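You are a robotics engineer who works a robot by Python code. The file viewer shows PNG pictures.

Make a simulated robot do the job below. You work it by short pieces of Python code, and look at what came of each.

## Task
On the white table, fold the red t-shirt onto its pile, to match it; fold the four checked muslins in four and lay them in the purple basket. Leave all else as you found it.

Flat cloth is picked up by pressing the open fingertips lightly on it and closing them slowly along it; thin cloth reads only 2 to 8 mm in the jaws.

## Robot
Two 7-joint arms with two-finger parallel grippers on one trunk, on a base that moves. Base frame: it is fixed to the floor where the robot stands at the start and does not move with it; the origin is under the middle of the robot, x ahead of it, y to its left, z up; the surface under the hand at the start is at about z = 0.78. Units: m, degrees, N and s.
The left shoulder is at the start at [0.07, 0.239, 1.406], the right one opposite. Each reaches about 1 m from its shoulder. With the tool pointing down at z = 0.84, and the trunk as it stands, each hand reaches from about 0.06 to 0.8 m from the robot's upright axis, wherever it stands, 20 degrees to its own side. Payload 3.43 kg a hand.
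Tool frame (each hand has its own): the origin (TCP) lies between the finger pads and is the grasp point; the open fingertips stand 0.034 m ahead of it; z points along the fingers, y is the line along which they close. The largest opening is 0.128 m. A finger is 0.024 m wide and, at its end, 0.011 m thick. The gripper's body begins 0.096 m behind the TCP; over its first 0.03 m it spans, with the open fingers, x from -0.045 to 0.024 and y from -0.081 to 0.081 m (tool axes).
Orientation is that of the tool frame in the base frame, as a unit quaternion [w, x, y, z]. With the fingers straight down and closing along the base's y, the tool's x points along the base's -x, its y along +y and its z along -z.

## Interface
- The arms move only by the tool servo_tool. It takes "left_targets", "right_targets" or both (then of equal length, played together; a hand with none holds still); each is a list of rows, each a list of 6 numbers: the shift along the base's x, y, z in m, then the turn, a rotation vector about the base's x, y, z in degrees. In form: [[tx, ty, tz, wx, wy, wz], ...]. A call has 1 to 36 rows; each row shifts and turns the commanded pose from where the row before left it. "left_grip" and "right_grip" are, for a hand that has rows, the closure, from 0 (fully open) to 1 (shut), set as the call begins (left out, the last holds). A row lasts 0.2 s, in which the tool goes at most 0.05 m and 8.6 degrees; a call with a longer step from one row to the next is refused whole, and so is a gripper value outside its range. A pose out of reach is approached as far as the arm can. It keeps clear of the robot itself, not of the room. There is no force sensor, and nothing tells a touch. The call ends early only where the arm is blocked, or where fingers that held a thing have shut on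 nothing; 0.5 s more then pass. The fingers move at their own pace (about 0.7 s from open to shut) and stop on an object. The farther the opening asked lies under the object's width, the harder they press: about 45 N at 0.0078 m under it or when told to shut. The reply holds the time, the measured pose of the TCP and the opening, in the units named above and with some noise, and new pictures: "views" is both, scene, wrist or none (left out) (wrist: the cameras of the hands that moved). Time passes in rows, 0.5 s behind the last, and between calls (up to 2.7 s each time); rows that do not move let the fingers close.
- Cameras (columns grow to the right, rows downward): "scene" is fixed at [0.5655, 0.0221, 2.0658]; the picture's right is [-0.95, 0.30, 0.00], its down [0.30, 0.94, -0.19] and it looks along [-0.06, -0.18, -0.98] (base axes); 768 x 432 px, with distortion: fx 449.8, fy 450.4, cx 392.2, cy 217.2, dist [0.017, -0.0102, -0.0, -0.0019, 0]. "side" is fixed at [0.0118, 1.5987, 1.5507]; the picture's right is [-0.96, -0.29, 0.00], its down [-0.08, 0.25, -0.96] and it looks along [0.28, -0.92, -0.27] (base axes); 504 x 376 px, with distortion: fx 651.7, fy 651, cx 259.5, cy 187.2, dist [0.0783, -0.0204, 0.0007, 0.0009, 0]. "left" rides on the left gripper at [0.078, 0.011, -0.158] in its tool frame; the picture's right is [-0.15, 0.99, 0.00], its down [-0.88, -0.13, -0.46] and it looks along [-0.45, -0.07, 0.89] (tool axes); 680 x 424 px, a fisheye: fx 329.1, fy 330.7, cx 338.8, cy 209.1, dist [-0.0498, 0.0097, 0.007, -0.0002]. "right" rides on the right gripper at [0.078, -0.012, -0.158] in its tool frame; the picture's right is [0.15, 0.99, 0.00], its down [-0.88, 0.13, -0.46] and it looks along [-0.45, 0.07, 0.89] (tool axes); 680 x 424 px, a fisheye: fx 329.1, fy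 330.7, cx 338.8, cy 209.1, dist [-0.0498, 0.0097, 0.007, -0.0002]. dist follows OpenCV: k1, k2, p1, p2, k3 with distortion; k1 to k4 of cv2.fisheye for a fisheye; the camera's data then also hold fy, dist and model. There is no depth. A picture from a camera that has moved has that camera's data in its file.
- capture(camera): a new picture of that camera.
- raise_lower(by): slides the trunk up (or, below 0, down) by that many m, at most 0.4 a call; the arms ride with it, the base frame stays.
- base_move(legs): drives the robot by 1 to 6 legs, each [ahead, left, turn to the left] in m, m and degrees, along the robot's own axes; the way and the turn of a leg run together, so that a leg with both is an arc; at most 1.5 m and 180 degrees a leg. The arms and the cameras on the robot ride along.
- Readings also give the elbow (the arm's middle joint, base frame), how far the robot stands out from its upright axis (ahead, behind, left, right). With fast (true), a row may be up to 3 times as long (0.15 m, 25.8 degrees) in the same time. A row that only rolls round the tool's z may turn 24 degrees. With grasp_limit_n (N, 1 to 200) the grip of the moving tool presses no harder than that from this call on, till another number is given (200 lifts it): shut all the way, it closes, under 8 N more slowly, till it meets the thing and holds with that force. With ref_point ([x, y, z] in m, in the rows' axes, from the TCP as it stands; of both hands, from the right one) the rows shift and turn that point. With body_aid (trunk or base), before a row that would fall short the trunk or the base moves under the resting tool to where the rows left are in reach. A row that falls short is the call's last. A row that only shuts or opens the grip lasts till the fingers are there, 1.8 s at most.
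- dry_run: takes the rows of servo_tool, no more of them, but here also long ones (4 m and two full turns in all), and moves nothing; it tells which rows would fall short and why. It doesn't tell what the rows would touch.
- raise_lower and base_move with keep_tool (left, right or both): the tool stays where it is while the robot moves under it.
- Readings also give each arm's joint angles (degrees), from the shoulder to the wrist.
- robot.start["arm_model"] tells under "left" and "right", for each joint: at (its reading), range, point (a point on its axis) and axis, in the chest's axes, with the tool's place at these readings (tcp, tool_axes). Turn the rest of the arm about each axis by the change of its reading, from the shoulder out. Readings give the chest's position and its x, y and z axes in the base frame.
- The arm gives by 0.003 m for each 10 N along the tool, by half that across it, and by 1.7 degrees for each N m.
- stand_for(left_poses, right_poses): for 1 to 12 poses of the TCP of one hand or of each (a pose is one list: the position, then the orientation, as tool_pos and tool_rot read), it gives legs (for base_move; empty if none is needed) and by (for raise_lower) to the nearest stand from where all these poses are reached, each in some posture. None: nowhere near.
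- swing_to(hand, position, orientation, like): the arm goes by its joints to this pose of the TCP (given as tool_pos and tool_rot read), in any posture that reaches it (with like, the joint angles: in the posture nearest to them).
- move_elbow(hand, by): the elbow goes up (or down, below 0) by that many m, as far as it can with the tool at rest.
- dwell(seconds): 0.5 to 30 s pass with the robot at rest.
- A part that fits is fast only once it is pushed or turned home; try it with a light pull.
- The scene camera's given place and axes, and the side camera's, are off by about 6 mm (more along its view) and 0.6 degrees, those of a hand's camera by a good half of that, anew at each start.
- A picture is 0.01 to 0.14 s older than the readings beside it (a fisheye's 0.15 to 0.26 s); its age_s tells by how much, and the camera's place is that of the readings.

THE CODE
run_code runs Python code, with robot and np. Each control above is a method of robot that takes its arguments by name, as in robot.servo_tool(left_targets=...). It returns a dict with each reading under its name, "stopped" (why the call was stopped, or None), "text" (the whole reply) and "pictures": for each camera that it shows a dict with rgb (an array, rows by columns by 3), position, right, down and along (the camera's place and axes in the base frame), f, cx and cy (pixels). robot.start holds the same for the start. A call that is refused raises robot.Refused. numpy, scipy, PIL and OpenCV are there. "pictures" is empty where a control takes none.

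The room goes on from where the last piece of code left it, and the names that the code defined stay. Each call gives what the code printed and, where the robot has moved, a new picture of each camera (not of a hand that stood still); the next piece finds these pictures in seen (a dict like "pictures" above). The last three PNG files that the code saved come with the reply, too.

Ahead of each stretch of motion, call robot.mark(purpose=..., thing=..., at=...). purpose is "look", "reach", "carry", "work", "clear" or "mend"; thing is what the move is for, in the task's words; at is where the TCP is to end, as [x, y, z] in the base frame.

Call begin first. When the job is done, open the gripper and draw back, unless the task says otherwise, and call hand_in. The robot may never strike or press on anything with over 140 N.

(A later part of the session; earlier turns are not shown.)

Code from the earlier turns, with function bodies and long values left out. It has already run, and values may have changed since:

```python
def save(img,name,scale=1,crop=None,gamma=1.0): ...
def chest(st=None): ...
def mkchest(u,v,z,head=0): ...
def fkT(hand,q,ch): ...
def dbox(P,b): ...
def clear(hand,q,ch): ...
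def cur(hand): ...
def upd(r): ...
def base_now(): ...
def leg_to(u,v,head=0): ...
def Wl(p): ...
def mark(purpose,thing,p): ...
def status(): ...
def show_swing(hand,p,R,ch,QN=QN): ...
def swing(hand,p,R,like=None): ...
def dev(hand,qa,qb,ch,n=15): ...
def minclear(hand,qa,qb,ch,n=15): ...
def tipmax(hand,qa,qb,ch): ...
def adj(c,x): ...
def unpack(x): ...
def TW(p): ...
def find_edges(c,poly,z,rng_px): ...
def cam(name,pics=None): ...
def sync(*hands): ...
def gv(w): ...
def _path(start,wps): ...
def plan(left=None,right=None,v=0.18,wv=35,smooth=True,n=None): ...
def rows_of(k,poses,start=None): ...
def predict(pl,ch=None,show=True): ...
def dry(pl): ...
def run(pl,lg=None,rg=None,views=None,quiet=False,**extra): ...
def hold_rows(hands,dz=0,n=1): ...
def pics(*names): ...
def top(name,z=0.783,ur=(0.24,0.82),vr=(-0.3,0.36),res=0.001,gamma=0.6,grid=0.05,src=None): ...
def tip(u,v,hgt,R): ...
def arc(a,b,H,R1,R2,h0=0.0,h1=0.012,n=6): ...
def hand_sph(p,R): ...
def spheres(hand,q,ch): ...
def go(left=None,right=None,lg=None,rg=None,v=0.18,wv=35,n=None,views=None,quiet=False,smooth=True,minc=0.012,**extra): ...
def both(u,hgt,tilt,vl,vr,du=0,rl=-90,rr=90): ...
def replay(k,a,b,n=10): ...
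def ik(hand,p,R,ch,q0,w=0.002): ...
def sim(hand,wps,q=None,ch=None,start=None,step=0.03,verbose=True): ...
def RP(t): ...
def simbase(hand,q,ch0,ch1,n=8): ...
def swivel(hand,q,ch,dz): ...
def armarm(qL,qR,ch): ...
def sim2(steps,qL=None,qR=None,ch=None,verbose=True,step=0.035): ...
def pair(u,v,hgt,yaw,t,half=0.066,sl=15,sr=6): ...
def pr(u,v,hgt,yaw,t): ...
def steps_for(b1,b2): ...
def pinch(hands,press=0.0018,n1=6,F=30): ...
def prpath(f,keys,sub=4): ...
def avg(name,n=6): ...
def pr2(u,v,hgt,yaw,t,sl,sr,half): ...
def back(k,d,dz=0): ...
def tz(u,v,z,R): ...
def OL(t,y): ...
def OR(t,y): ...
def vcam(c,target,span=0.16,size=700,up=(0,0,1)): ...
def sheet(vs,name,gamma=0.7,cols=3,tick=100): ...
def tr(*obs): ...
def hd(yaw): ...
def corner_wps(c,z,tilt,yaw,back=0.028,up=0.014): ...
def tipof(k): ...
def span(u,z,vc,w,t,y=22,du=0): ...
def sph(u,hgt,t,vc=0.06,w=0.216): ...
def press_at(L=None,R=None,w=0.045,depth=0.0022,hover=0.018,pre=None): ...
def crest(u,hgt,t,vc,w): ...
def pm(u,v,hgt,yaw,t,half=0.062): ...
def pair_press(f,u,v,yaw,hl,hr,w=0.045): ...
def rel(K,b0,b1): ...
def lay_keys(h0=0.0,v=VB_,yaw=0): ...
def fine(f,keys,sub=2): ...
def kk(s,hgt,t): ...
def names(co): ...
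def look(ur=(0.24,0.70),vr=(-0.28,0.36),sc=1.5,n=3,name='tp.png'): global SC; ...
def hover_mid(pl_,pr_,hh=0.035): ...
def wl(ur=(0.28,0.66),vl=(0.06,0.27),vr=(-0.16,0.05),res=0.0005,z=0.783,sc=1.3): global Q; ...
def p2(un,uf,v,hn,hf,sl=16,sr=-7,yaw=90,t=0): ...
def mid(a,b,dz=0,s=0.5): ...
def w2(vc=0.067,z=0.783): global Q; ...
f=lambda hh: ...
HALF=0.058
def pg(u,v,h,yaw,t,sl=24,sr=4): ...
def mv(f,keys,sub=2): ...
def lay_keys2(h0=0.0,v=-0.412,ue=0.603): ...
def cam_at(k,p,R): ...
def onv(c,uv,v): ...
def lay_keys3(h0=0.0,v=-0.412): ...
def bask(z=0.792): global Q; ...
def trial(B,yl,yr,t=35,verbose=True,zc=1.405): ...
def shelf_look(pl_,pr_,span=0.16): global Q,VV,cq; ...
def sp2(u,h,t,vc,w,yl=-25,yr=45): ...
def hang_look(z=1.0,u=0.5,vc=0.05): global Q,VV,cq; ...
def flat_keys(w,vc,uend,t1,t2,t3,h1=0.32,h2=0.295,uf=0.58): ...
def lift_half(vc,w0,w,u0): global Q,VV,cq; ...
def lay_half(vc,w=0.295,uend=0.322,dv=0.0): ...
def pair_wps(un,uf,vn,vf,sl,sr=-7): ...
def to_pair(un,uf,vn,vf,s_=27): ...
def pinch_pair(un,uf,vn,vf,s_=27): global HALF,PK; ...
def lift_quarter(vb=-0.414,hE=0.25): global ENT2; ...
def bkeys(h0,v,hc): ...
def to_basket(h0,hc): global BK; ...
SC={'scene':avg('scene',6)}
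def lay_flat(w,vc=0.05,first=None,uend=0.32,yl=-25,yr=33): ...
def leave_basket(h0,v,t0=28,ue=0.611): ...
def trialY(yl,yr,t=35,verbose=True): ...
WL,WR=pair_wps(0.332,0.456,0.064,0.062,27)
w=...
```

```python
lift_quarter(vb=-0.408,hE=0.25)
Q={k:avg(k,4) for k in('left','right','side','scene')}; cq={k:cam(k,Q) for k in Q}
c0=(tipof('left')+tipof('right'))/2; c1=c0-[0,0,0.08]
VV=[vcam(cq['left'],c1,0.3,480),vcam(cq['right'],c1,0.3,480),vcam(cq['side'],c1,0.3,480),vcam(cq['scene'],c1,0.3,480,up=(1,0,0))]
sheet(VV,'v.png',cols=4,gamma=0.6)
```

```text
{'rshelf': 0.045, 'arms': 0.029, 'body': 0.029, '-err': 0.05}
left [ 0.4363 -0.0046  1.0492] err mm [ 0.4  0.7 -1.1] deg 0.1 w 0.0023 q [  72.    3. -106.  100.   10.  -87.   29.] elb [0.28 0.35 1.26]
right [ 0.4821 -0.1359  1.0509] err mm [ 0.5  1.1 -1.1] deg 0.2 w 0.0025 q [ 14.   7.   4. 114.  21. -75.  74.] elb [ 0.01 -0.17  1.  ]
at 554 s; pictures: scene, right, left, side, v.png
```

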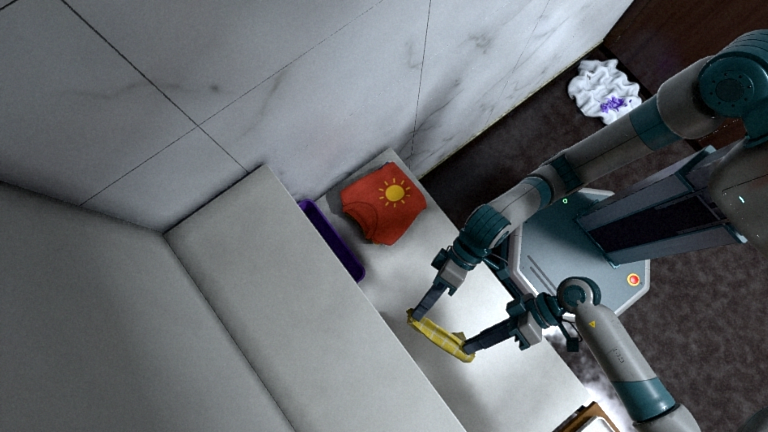

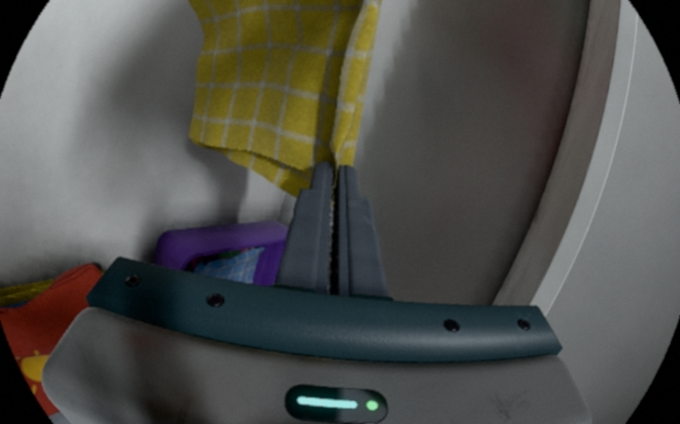

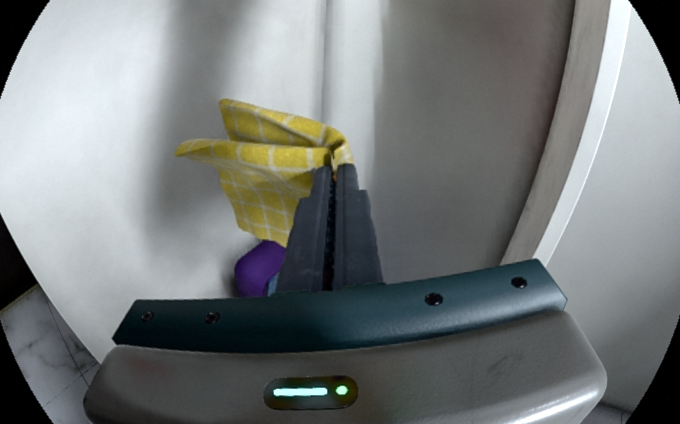

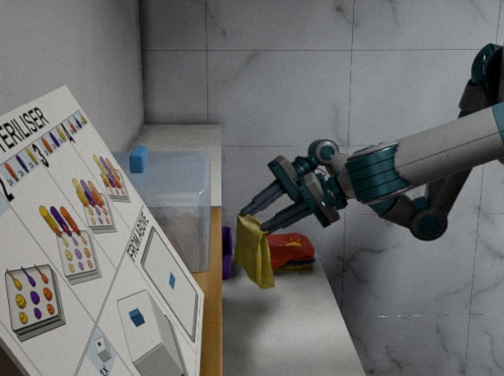

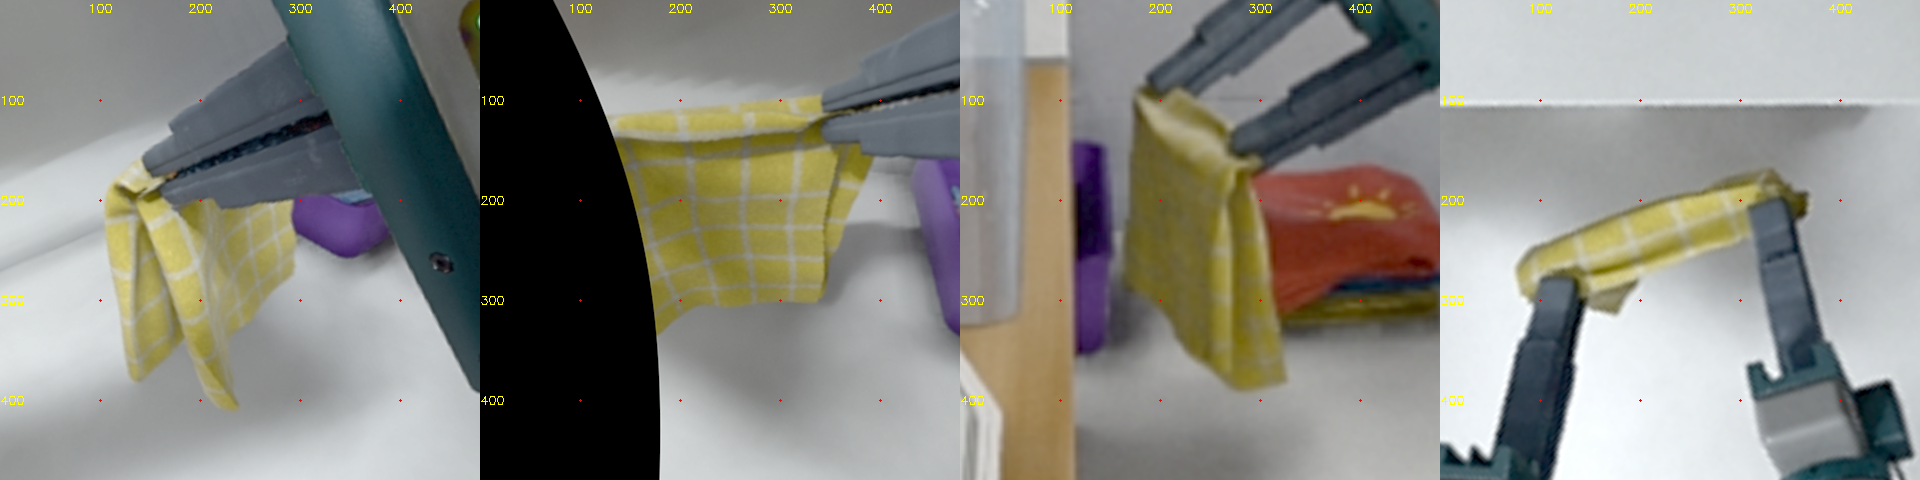

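```python
to_basket(0.028,0.05)
Q={k:avg(k,3) for k in('left','right')}; cq={k:cam(k,Q) for k in Q}
VV=[vcam(cq[k],(0.74,-0.408,0.87),0.36,800) for k in('left','right')]
sheet(VV,'v.png',cols=2,gamma=0.45)
```

```text
{'lshelf': 0.024, 'lbasket': 0.049, 'lpile': 0.048, 'rshelf': 0.028, 'rwall': 0.044, 'rpile': 0.053, 'arms': 0.035, 'body': 0.036, '-err': 0.05}
None [ -0.078   0.01  -19.9  ] [ 0.501 -0.342  1.032] [ 0.502 -0.47   1.032]
{'lshelf': 0.024, 'lbasket': 0.049, 'lpile': 0.048, 'rshelf': 0.028, 'rwall': 0.044, 'rpile': 0.053, 'arms': 0.035, 'body': 0.036, '-err': 0.05}
clearance {('left', 'shelf'): 0.025, ('right', 'shelf'): 0.028}
left [ 0.7428 -0.3307  0.9768] err mm [ 0.  -0.5 -0.3] deg 0.1 w 0.0023 q [  67.   -2. -112.   46.   -8.  -44.   34.] elb [0.42 0.03 1.23]
right [ 0.74   -0.4706  0.9775] err mm [-0.1 -0.9 -0.6] deg 0.2 w 0.0025 q [ 42.   1.  -5.  46.  39. -21.  52.] elb [ 0.19 -0.35  1.11]
at 564 s; pictures: scene, right, left, side, lr.png, v.png
```

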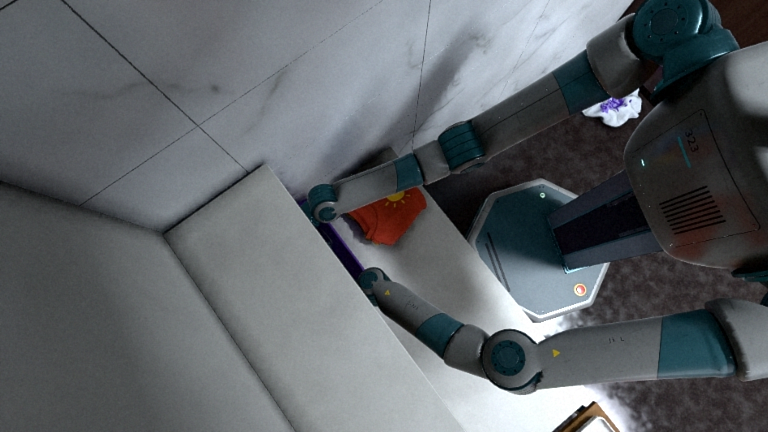

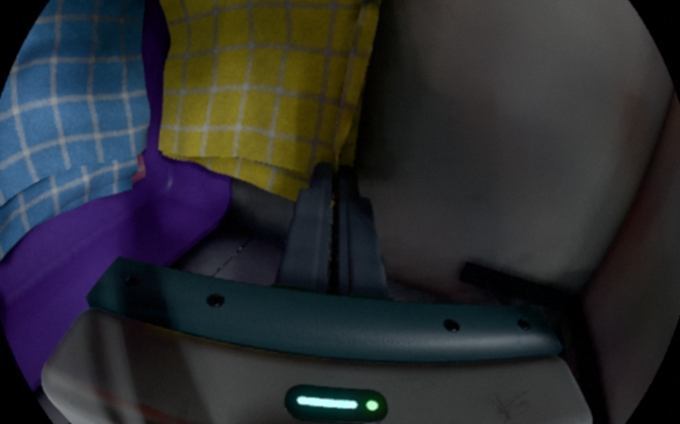

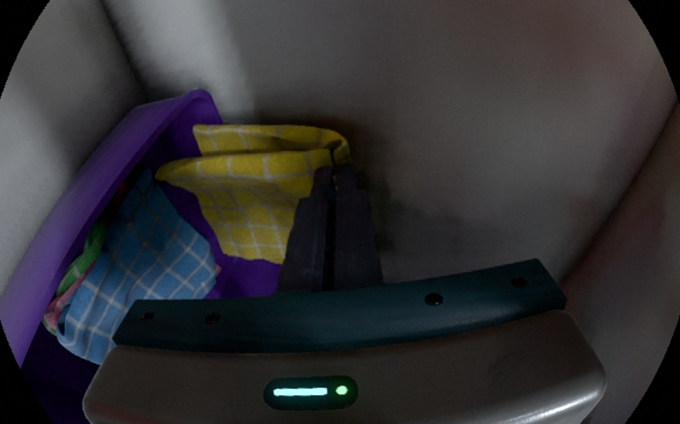

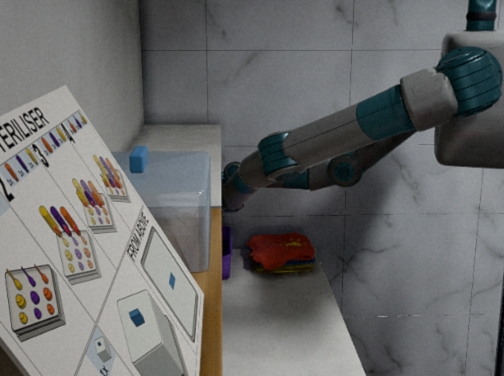

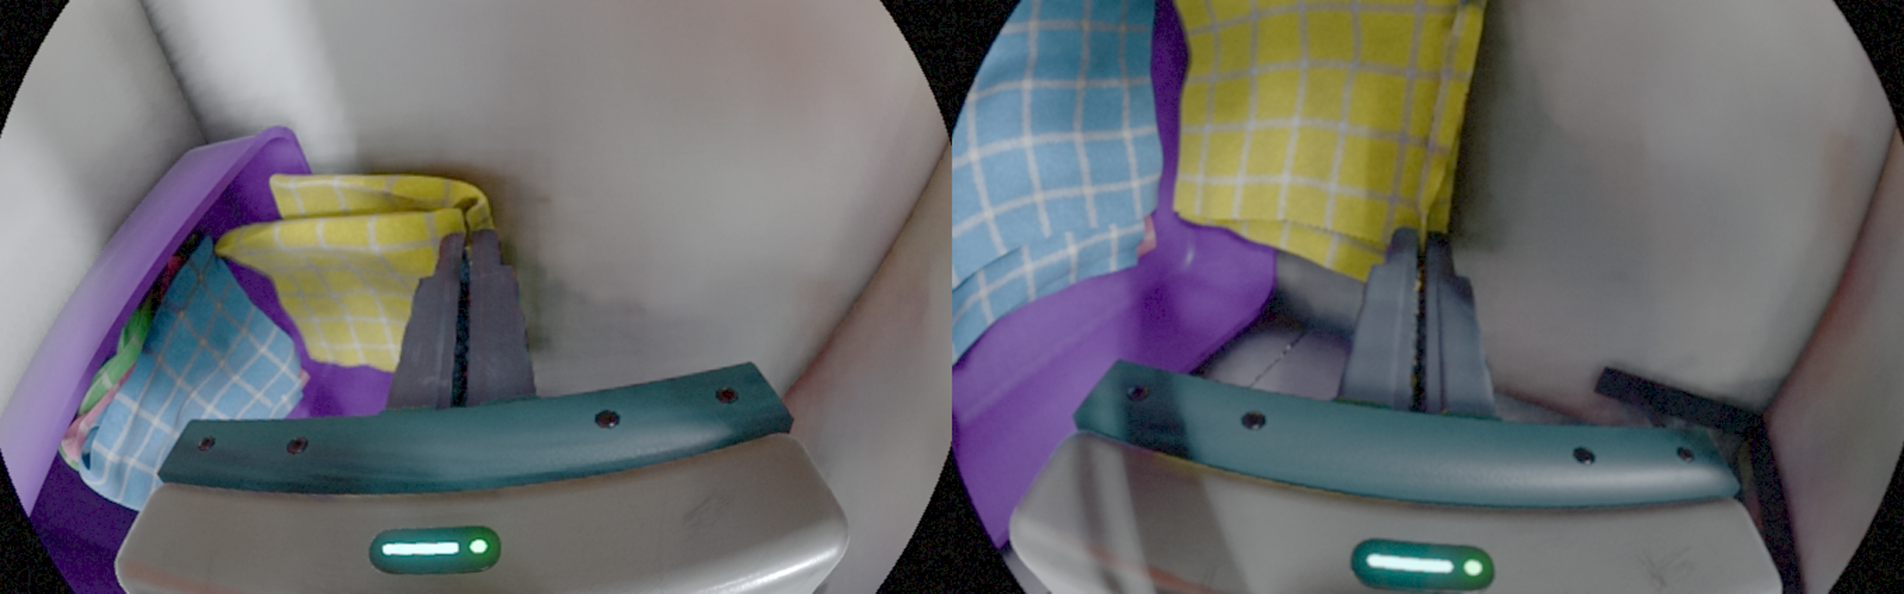

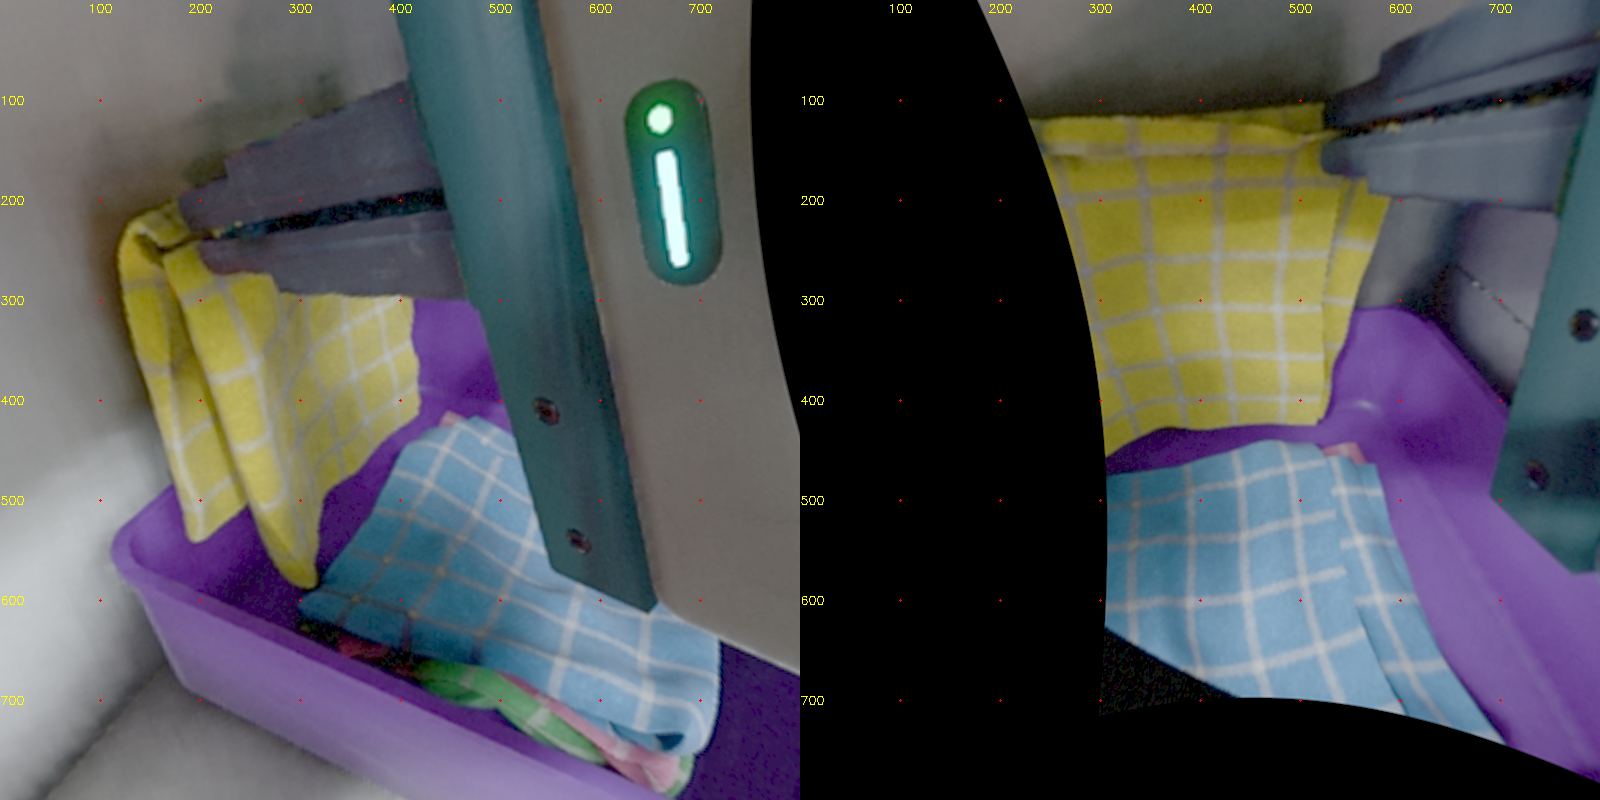

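```python
go(**prpath(pg,BK[4:],2),v=0.10,wv=28)
bask(0.815)
```

```text
clearance {('left', 'shelf'): 0.028}
left [ 0.5951 -0.3309  0.8562] err mm [ 0.1 -0.7  0.1] deg 0.4 w 0.0023 q [  65.    1. -110.   58.   34.  -39.   18.] elb [0.42 0.05 1.22]
right [ 0.5937 -0.4702  0.8581] err mm [ 0.2 -0.6 -0.5] deg 0.2 w 0.0025 q [ 33.   1.  -2.  62.   9. -64.  71.] elb [ 0.15 -0.34  1.07]
at 567 s; pictures: scene, right, left, side, lr.png, w.png
```

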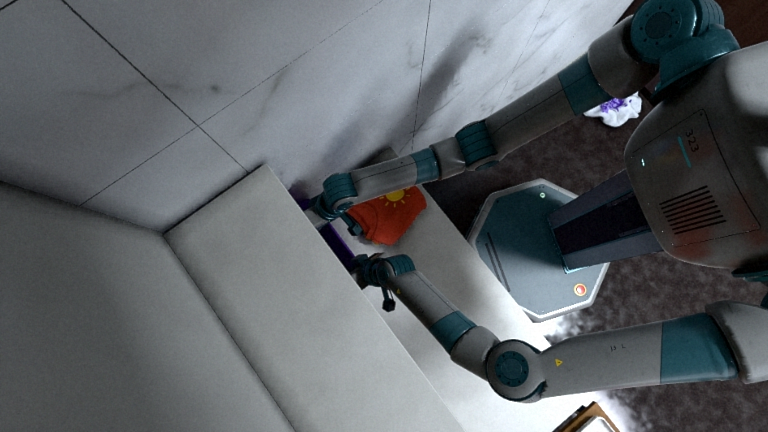

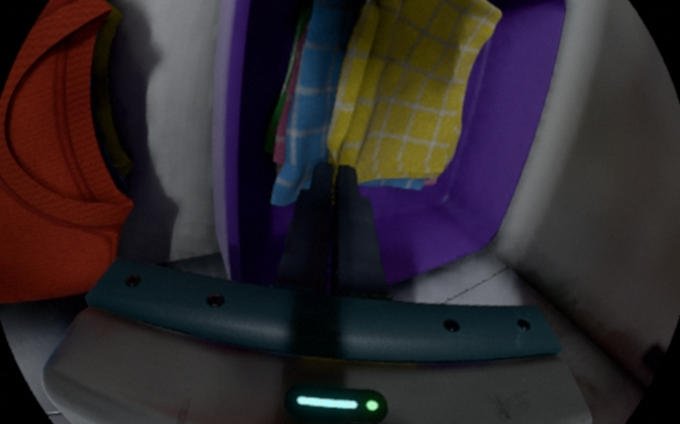

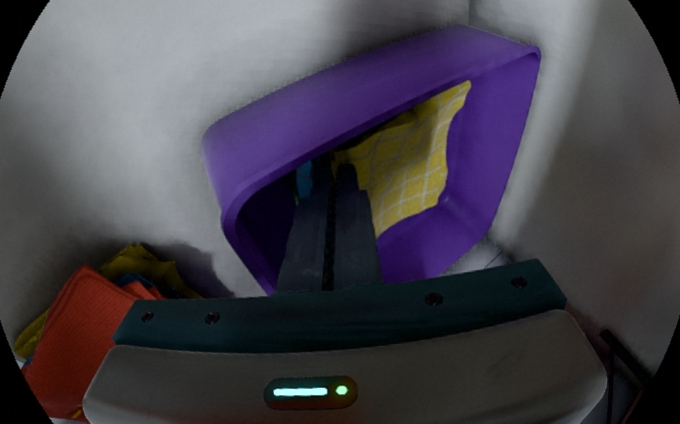

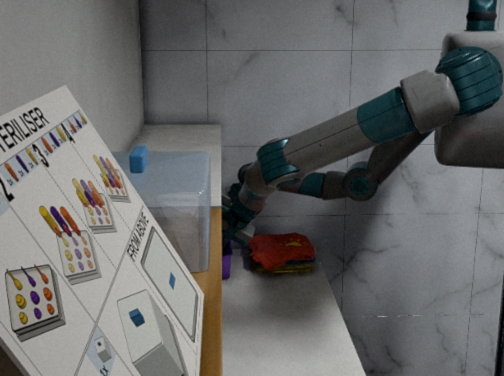

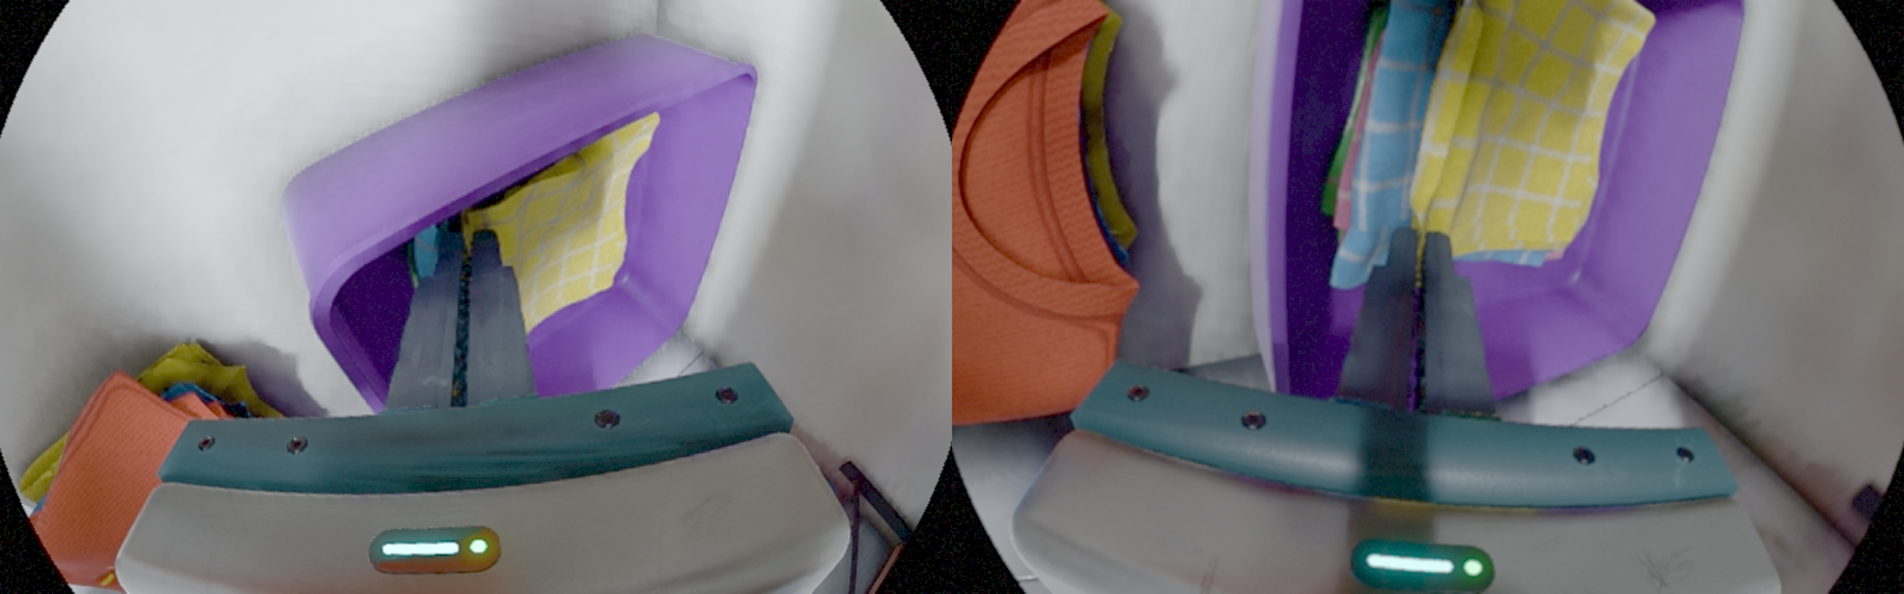

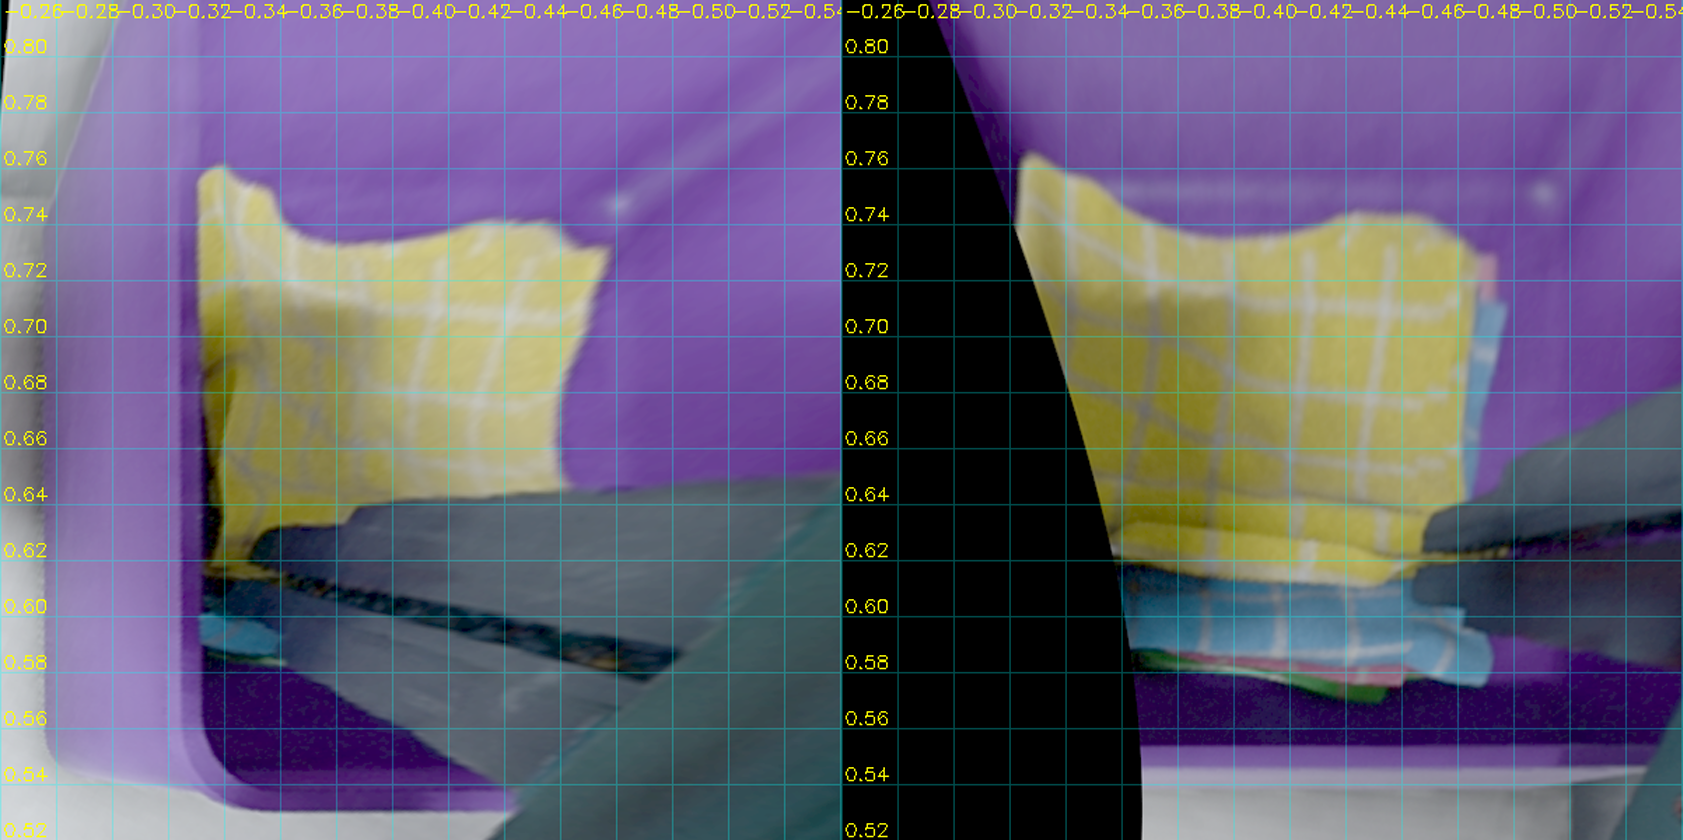

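```python
leave_basket(0.023,-0.408,t0=30,ue=0.603)
bask(0.82)
Q={k:avg(k,8) for k in('left','right')}; cq={k:cam(k,Q) for k in Q}
VV=[vcam(cq[k],(0.665,-0.40,0.815),0.28,850) for k in('left','right')]
sheet(VV,'v.png',cols=2,gamma=0.45)
```

```text
{'lshelf': 0.047, 'rwall': 0.044, 'arms': 0.035, 'body': 0.037}
left [ 0.5368 -0.33    0.9925] err mm [0.6 0.1 0. ] deg 0.2 w 0.0152 q [  73.    4. -111.   89.   14.  -70.   32.] elb [0.45 0.07 1.27]
right [ 0.5348 -0.4702  0.9943] err mm [ 0.8 -0.6 -0. ] deg 0.2 w 0.0154 q [ 20.   4.   2.  98.  17. -70.  71.] elb [ 0.06 -0.33  1.02]
at 576 s; pictures: scene, right, left, side, lr.png, w.png, v.png
```

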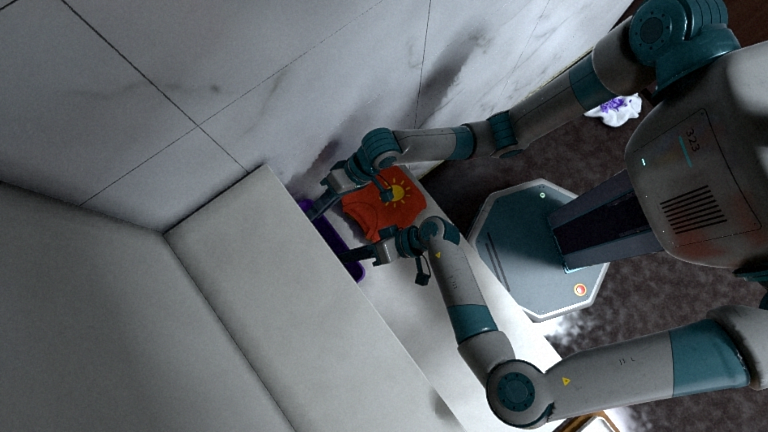

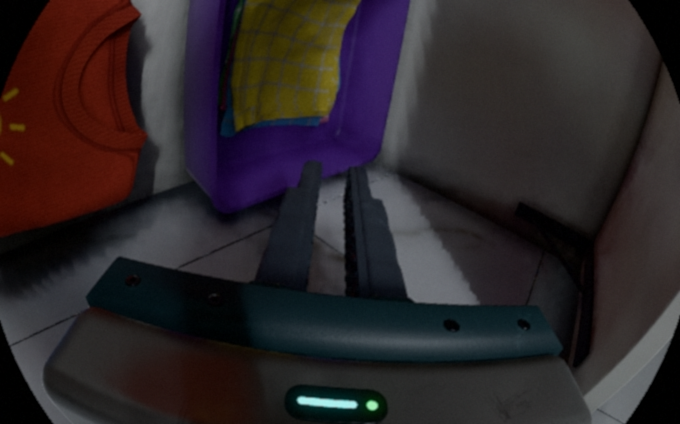

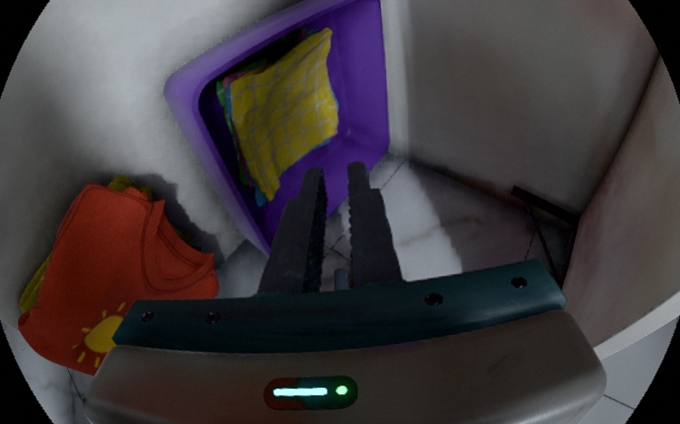

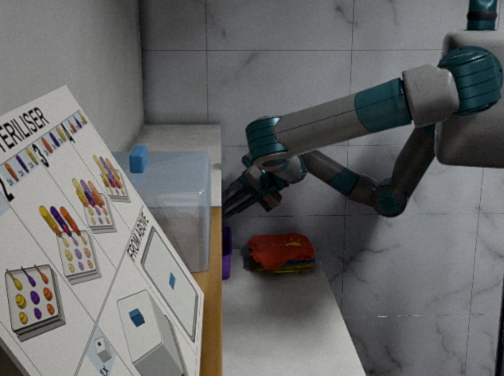

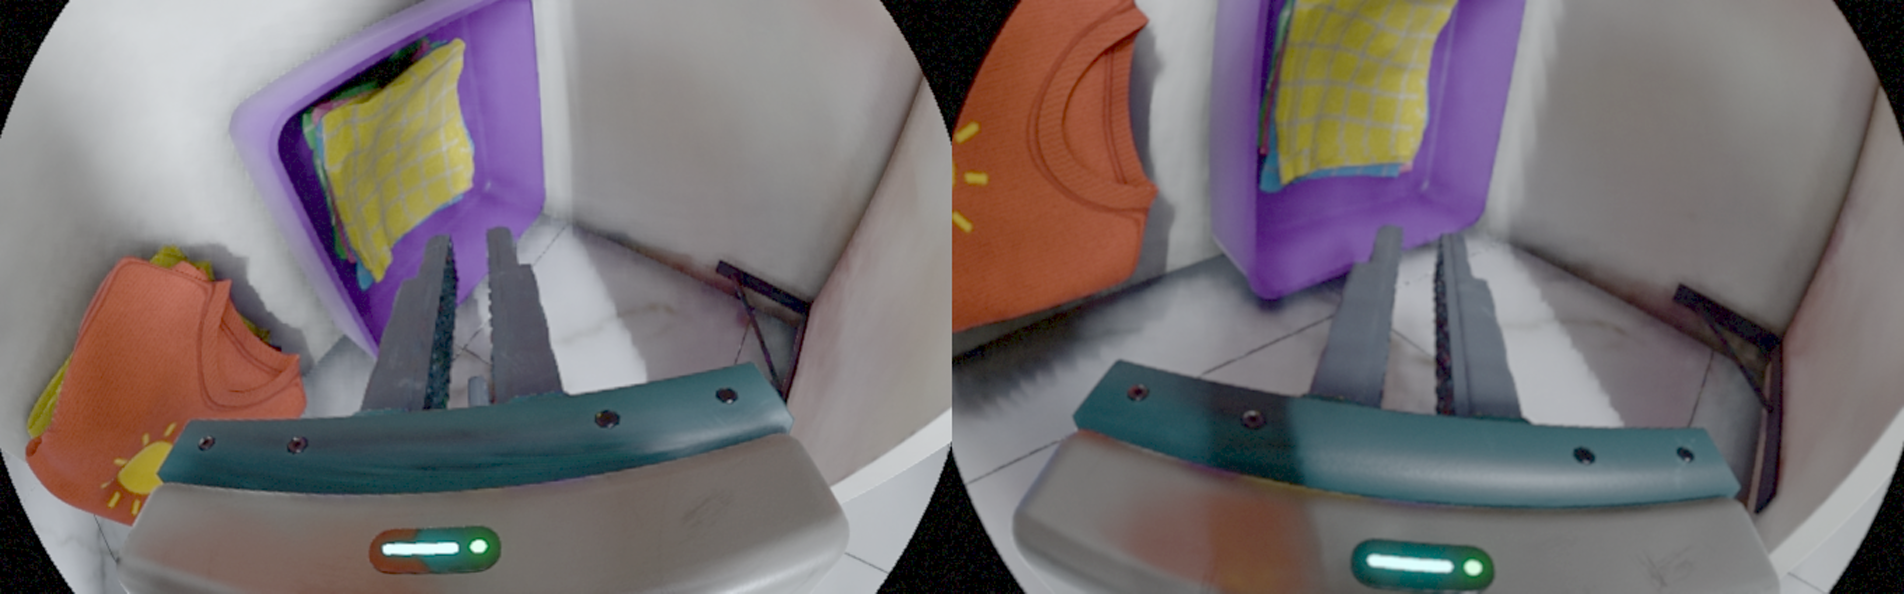

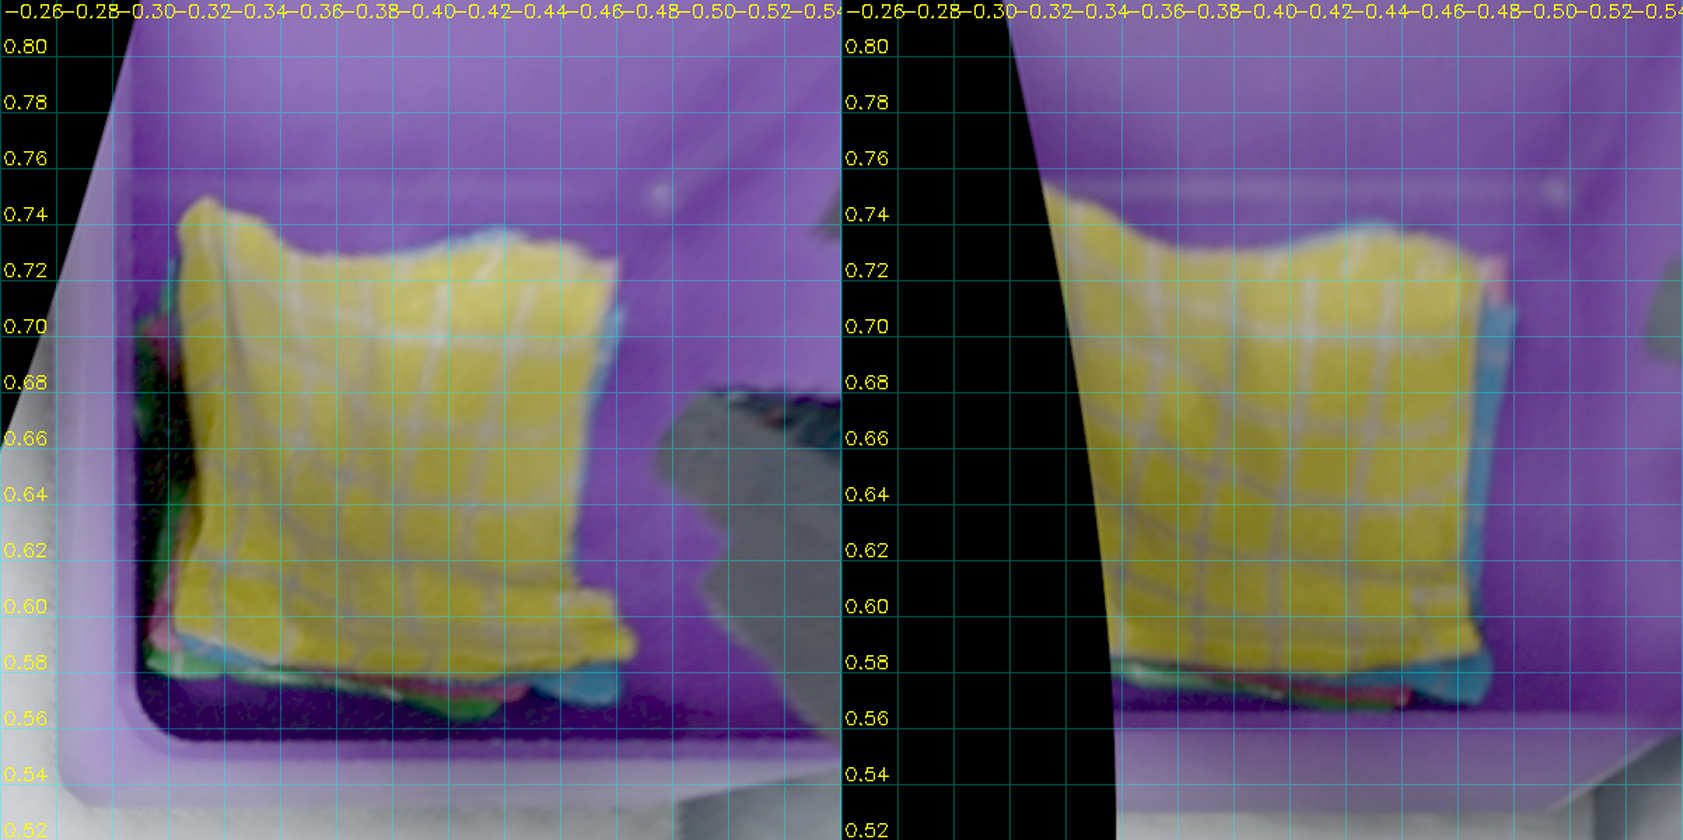

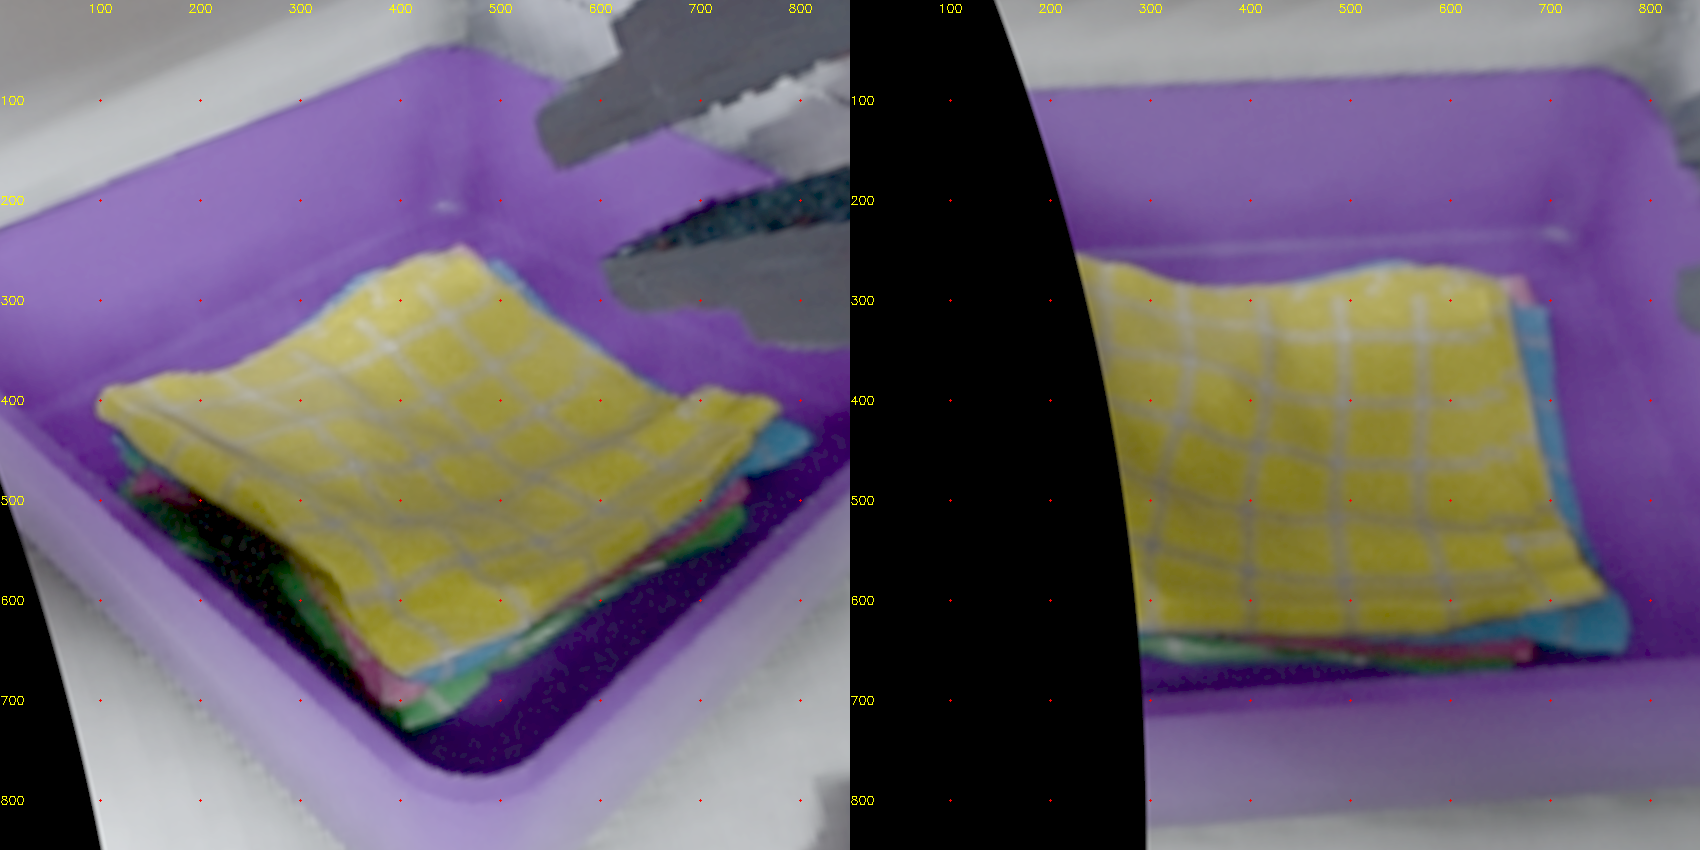

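```python
Q={k:avg(k,8) for k in('left','right','side','scene')}; cq={k:cam(k,Q) for k in Q}
VV=[vcam(cq['left'],(0.39,-0.41,0.83),0.34,700),vcam(cq['right'],(0.39,-0.41,0.83),0.34,700),vcam(cq['side'],(0.39,-0.41,0.82),0.30,700)]
sheet(VV,'v.png',cols=3,gamma=0.5)
s0=robot.start['pictures']
print(s0.keys())
a=top('scene',z=0.82,src=s0,ur=(0.24,0.56),vr=(-0.56,-0.24),res=0.0005,grid=0.02)
b=top('scene',z=0.84,src=Q,ur=(0.24,0.56),vr=(-0.56,-0.24),res=0.0005,grid=0.02)
save(np.hstack([a,b]),'tp.png',scale=1.4)
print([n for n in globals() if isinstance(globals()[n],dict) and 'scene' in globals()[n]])
```

```text
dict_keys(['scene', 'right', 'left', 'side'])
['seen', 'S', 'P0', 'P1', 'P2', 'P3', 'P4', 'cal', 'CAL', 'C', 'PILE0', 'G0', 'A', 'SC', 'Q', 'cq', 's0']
at 576 s; pictures: tp.png
```

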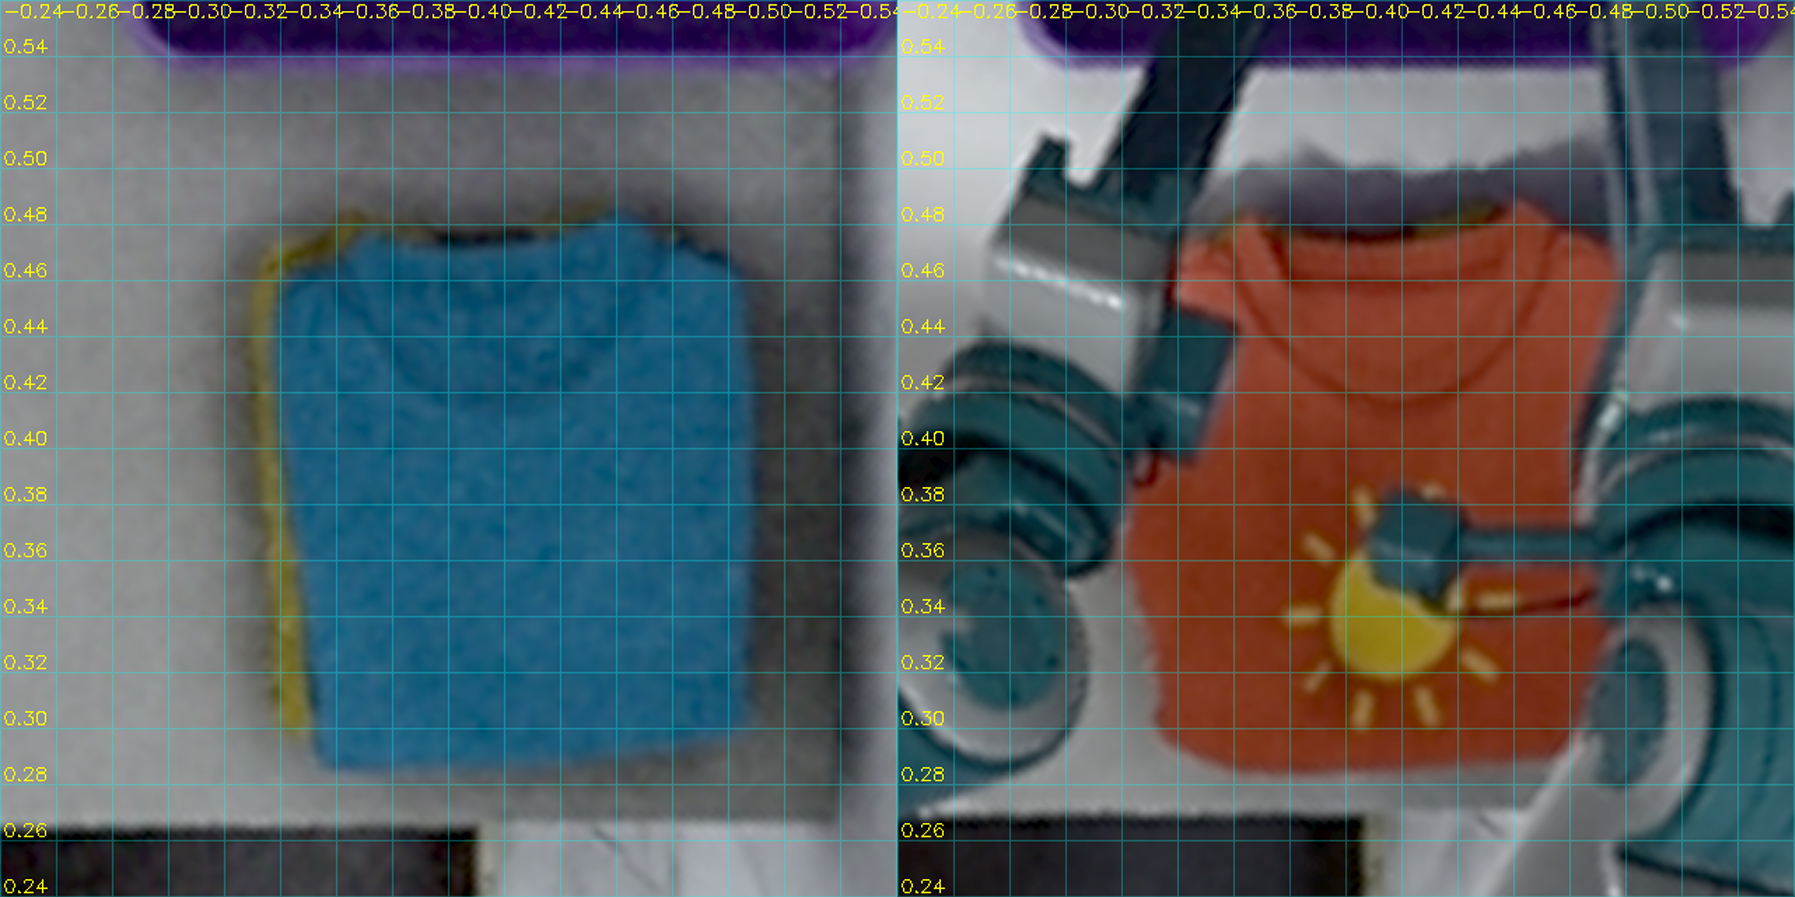

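View /workdir/runs/start0/v.png

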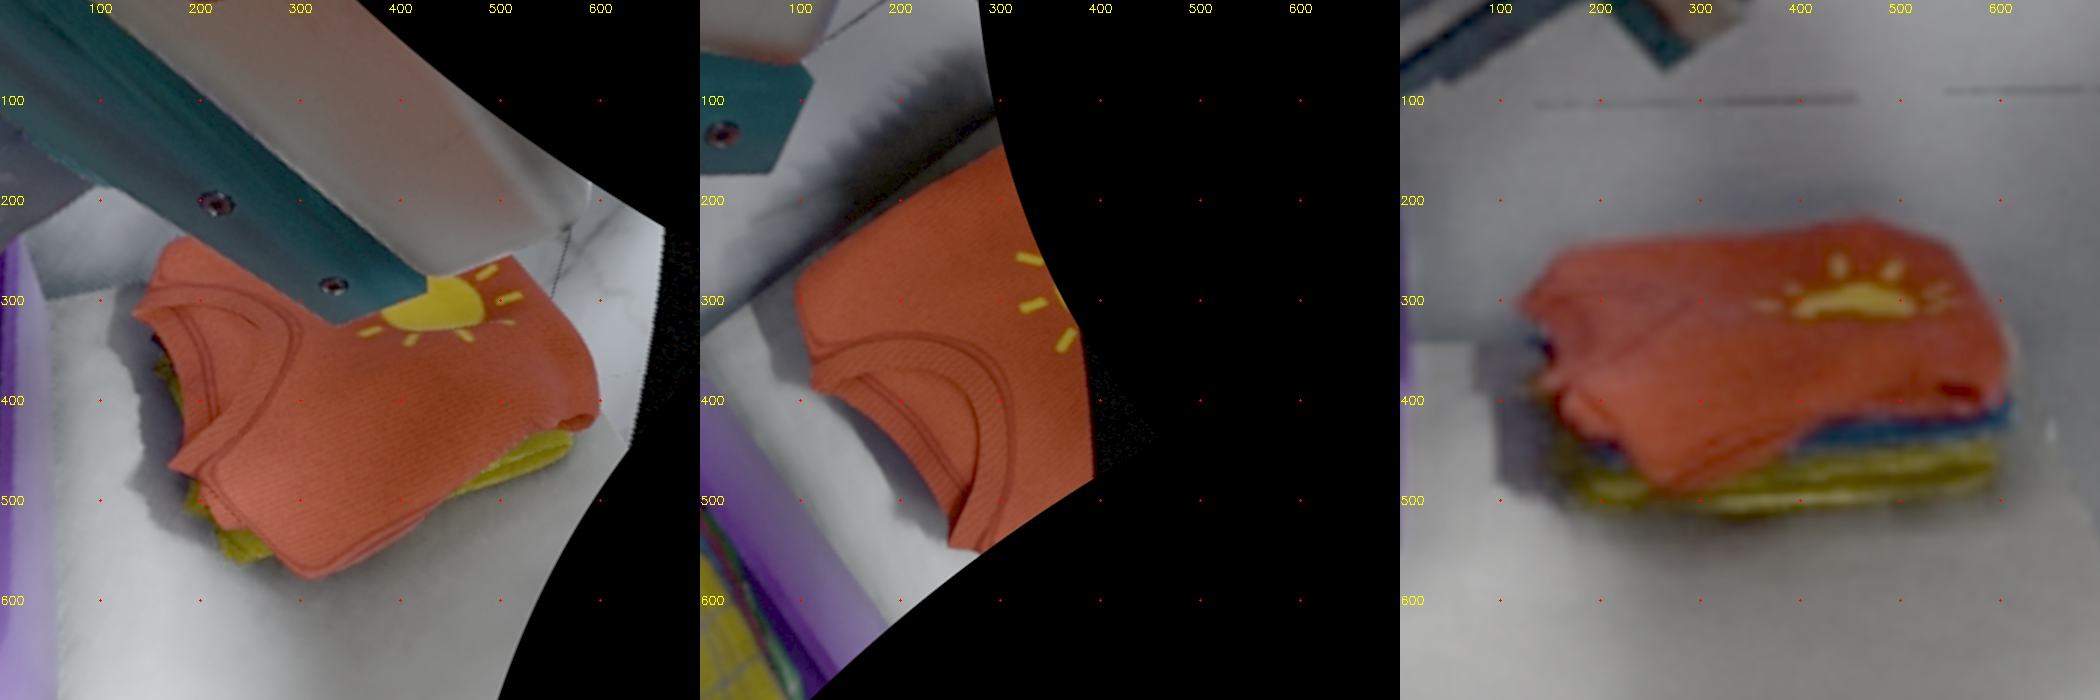

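```python
b=top('scene',z=0.84,src=SC,ur=(0.24,0.56),vr=(-0.56,-0.24),res=0.0005,grid=0.02)
save(np.hstack([a,b]),'tp2.png',scale=1.4)
```

```text
at 576 s; pictures: tp2.png
```

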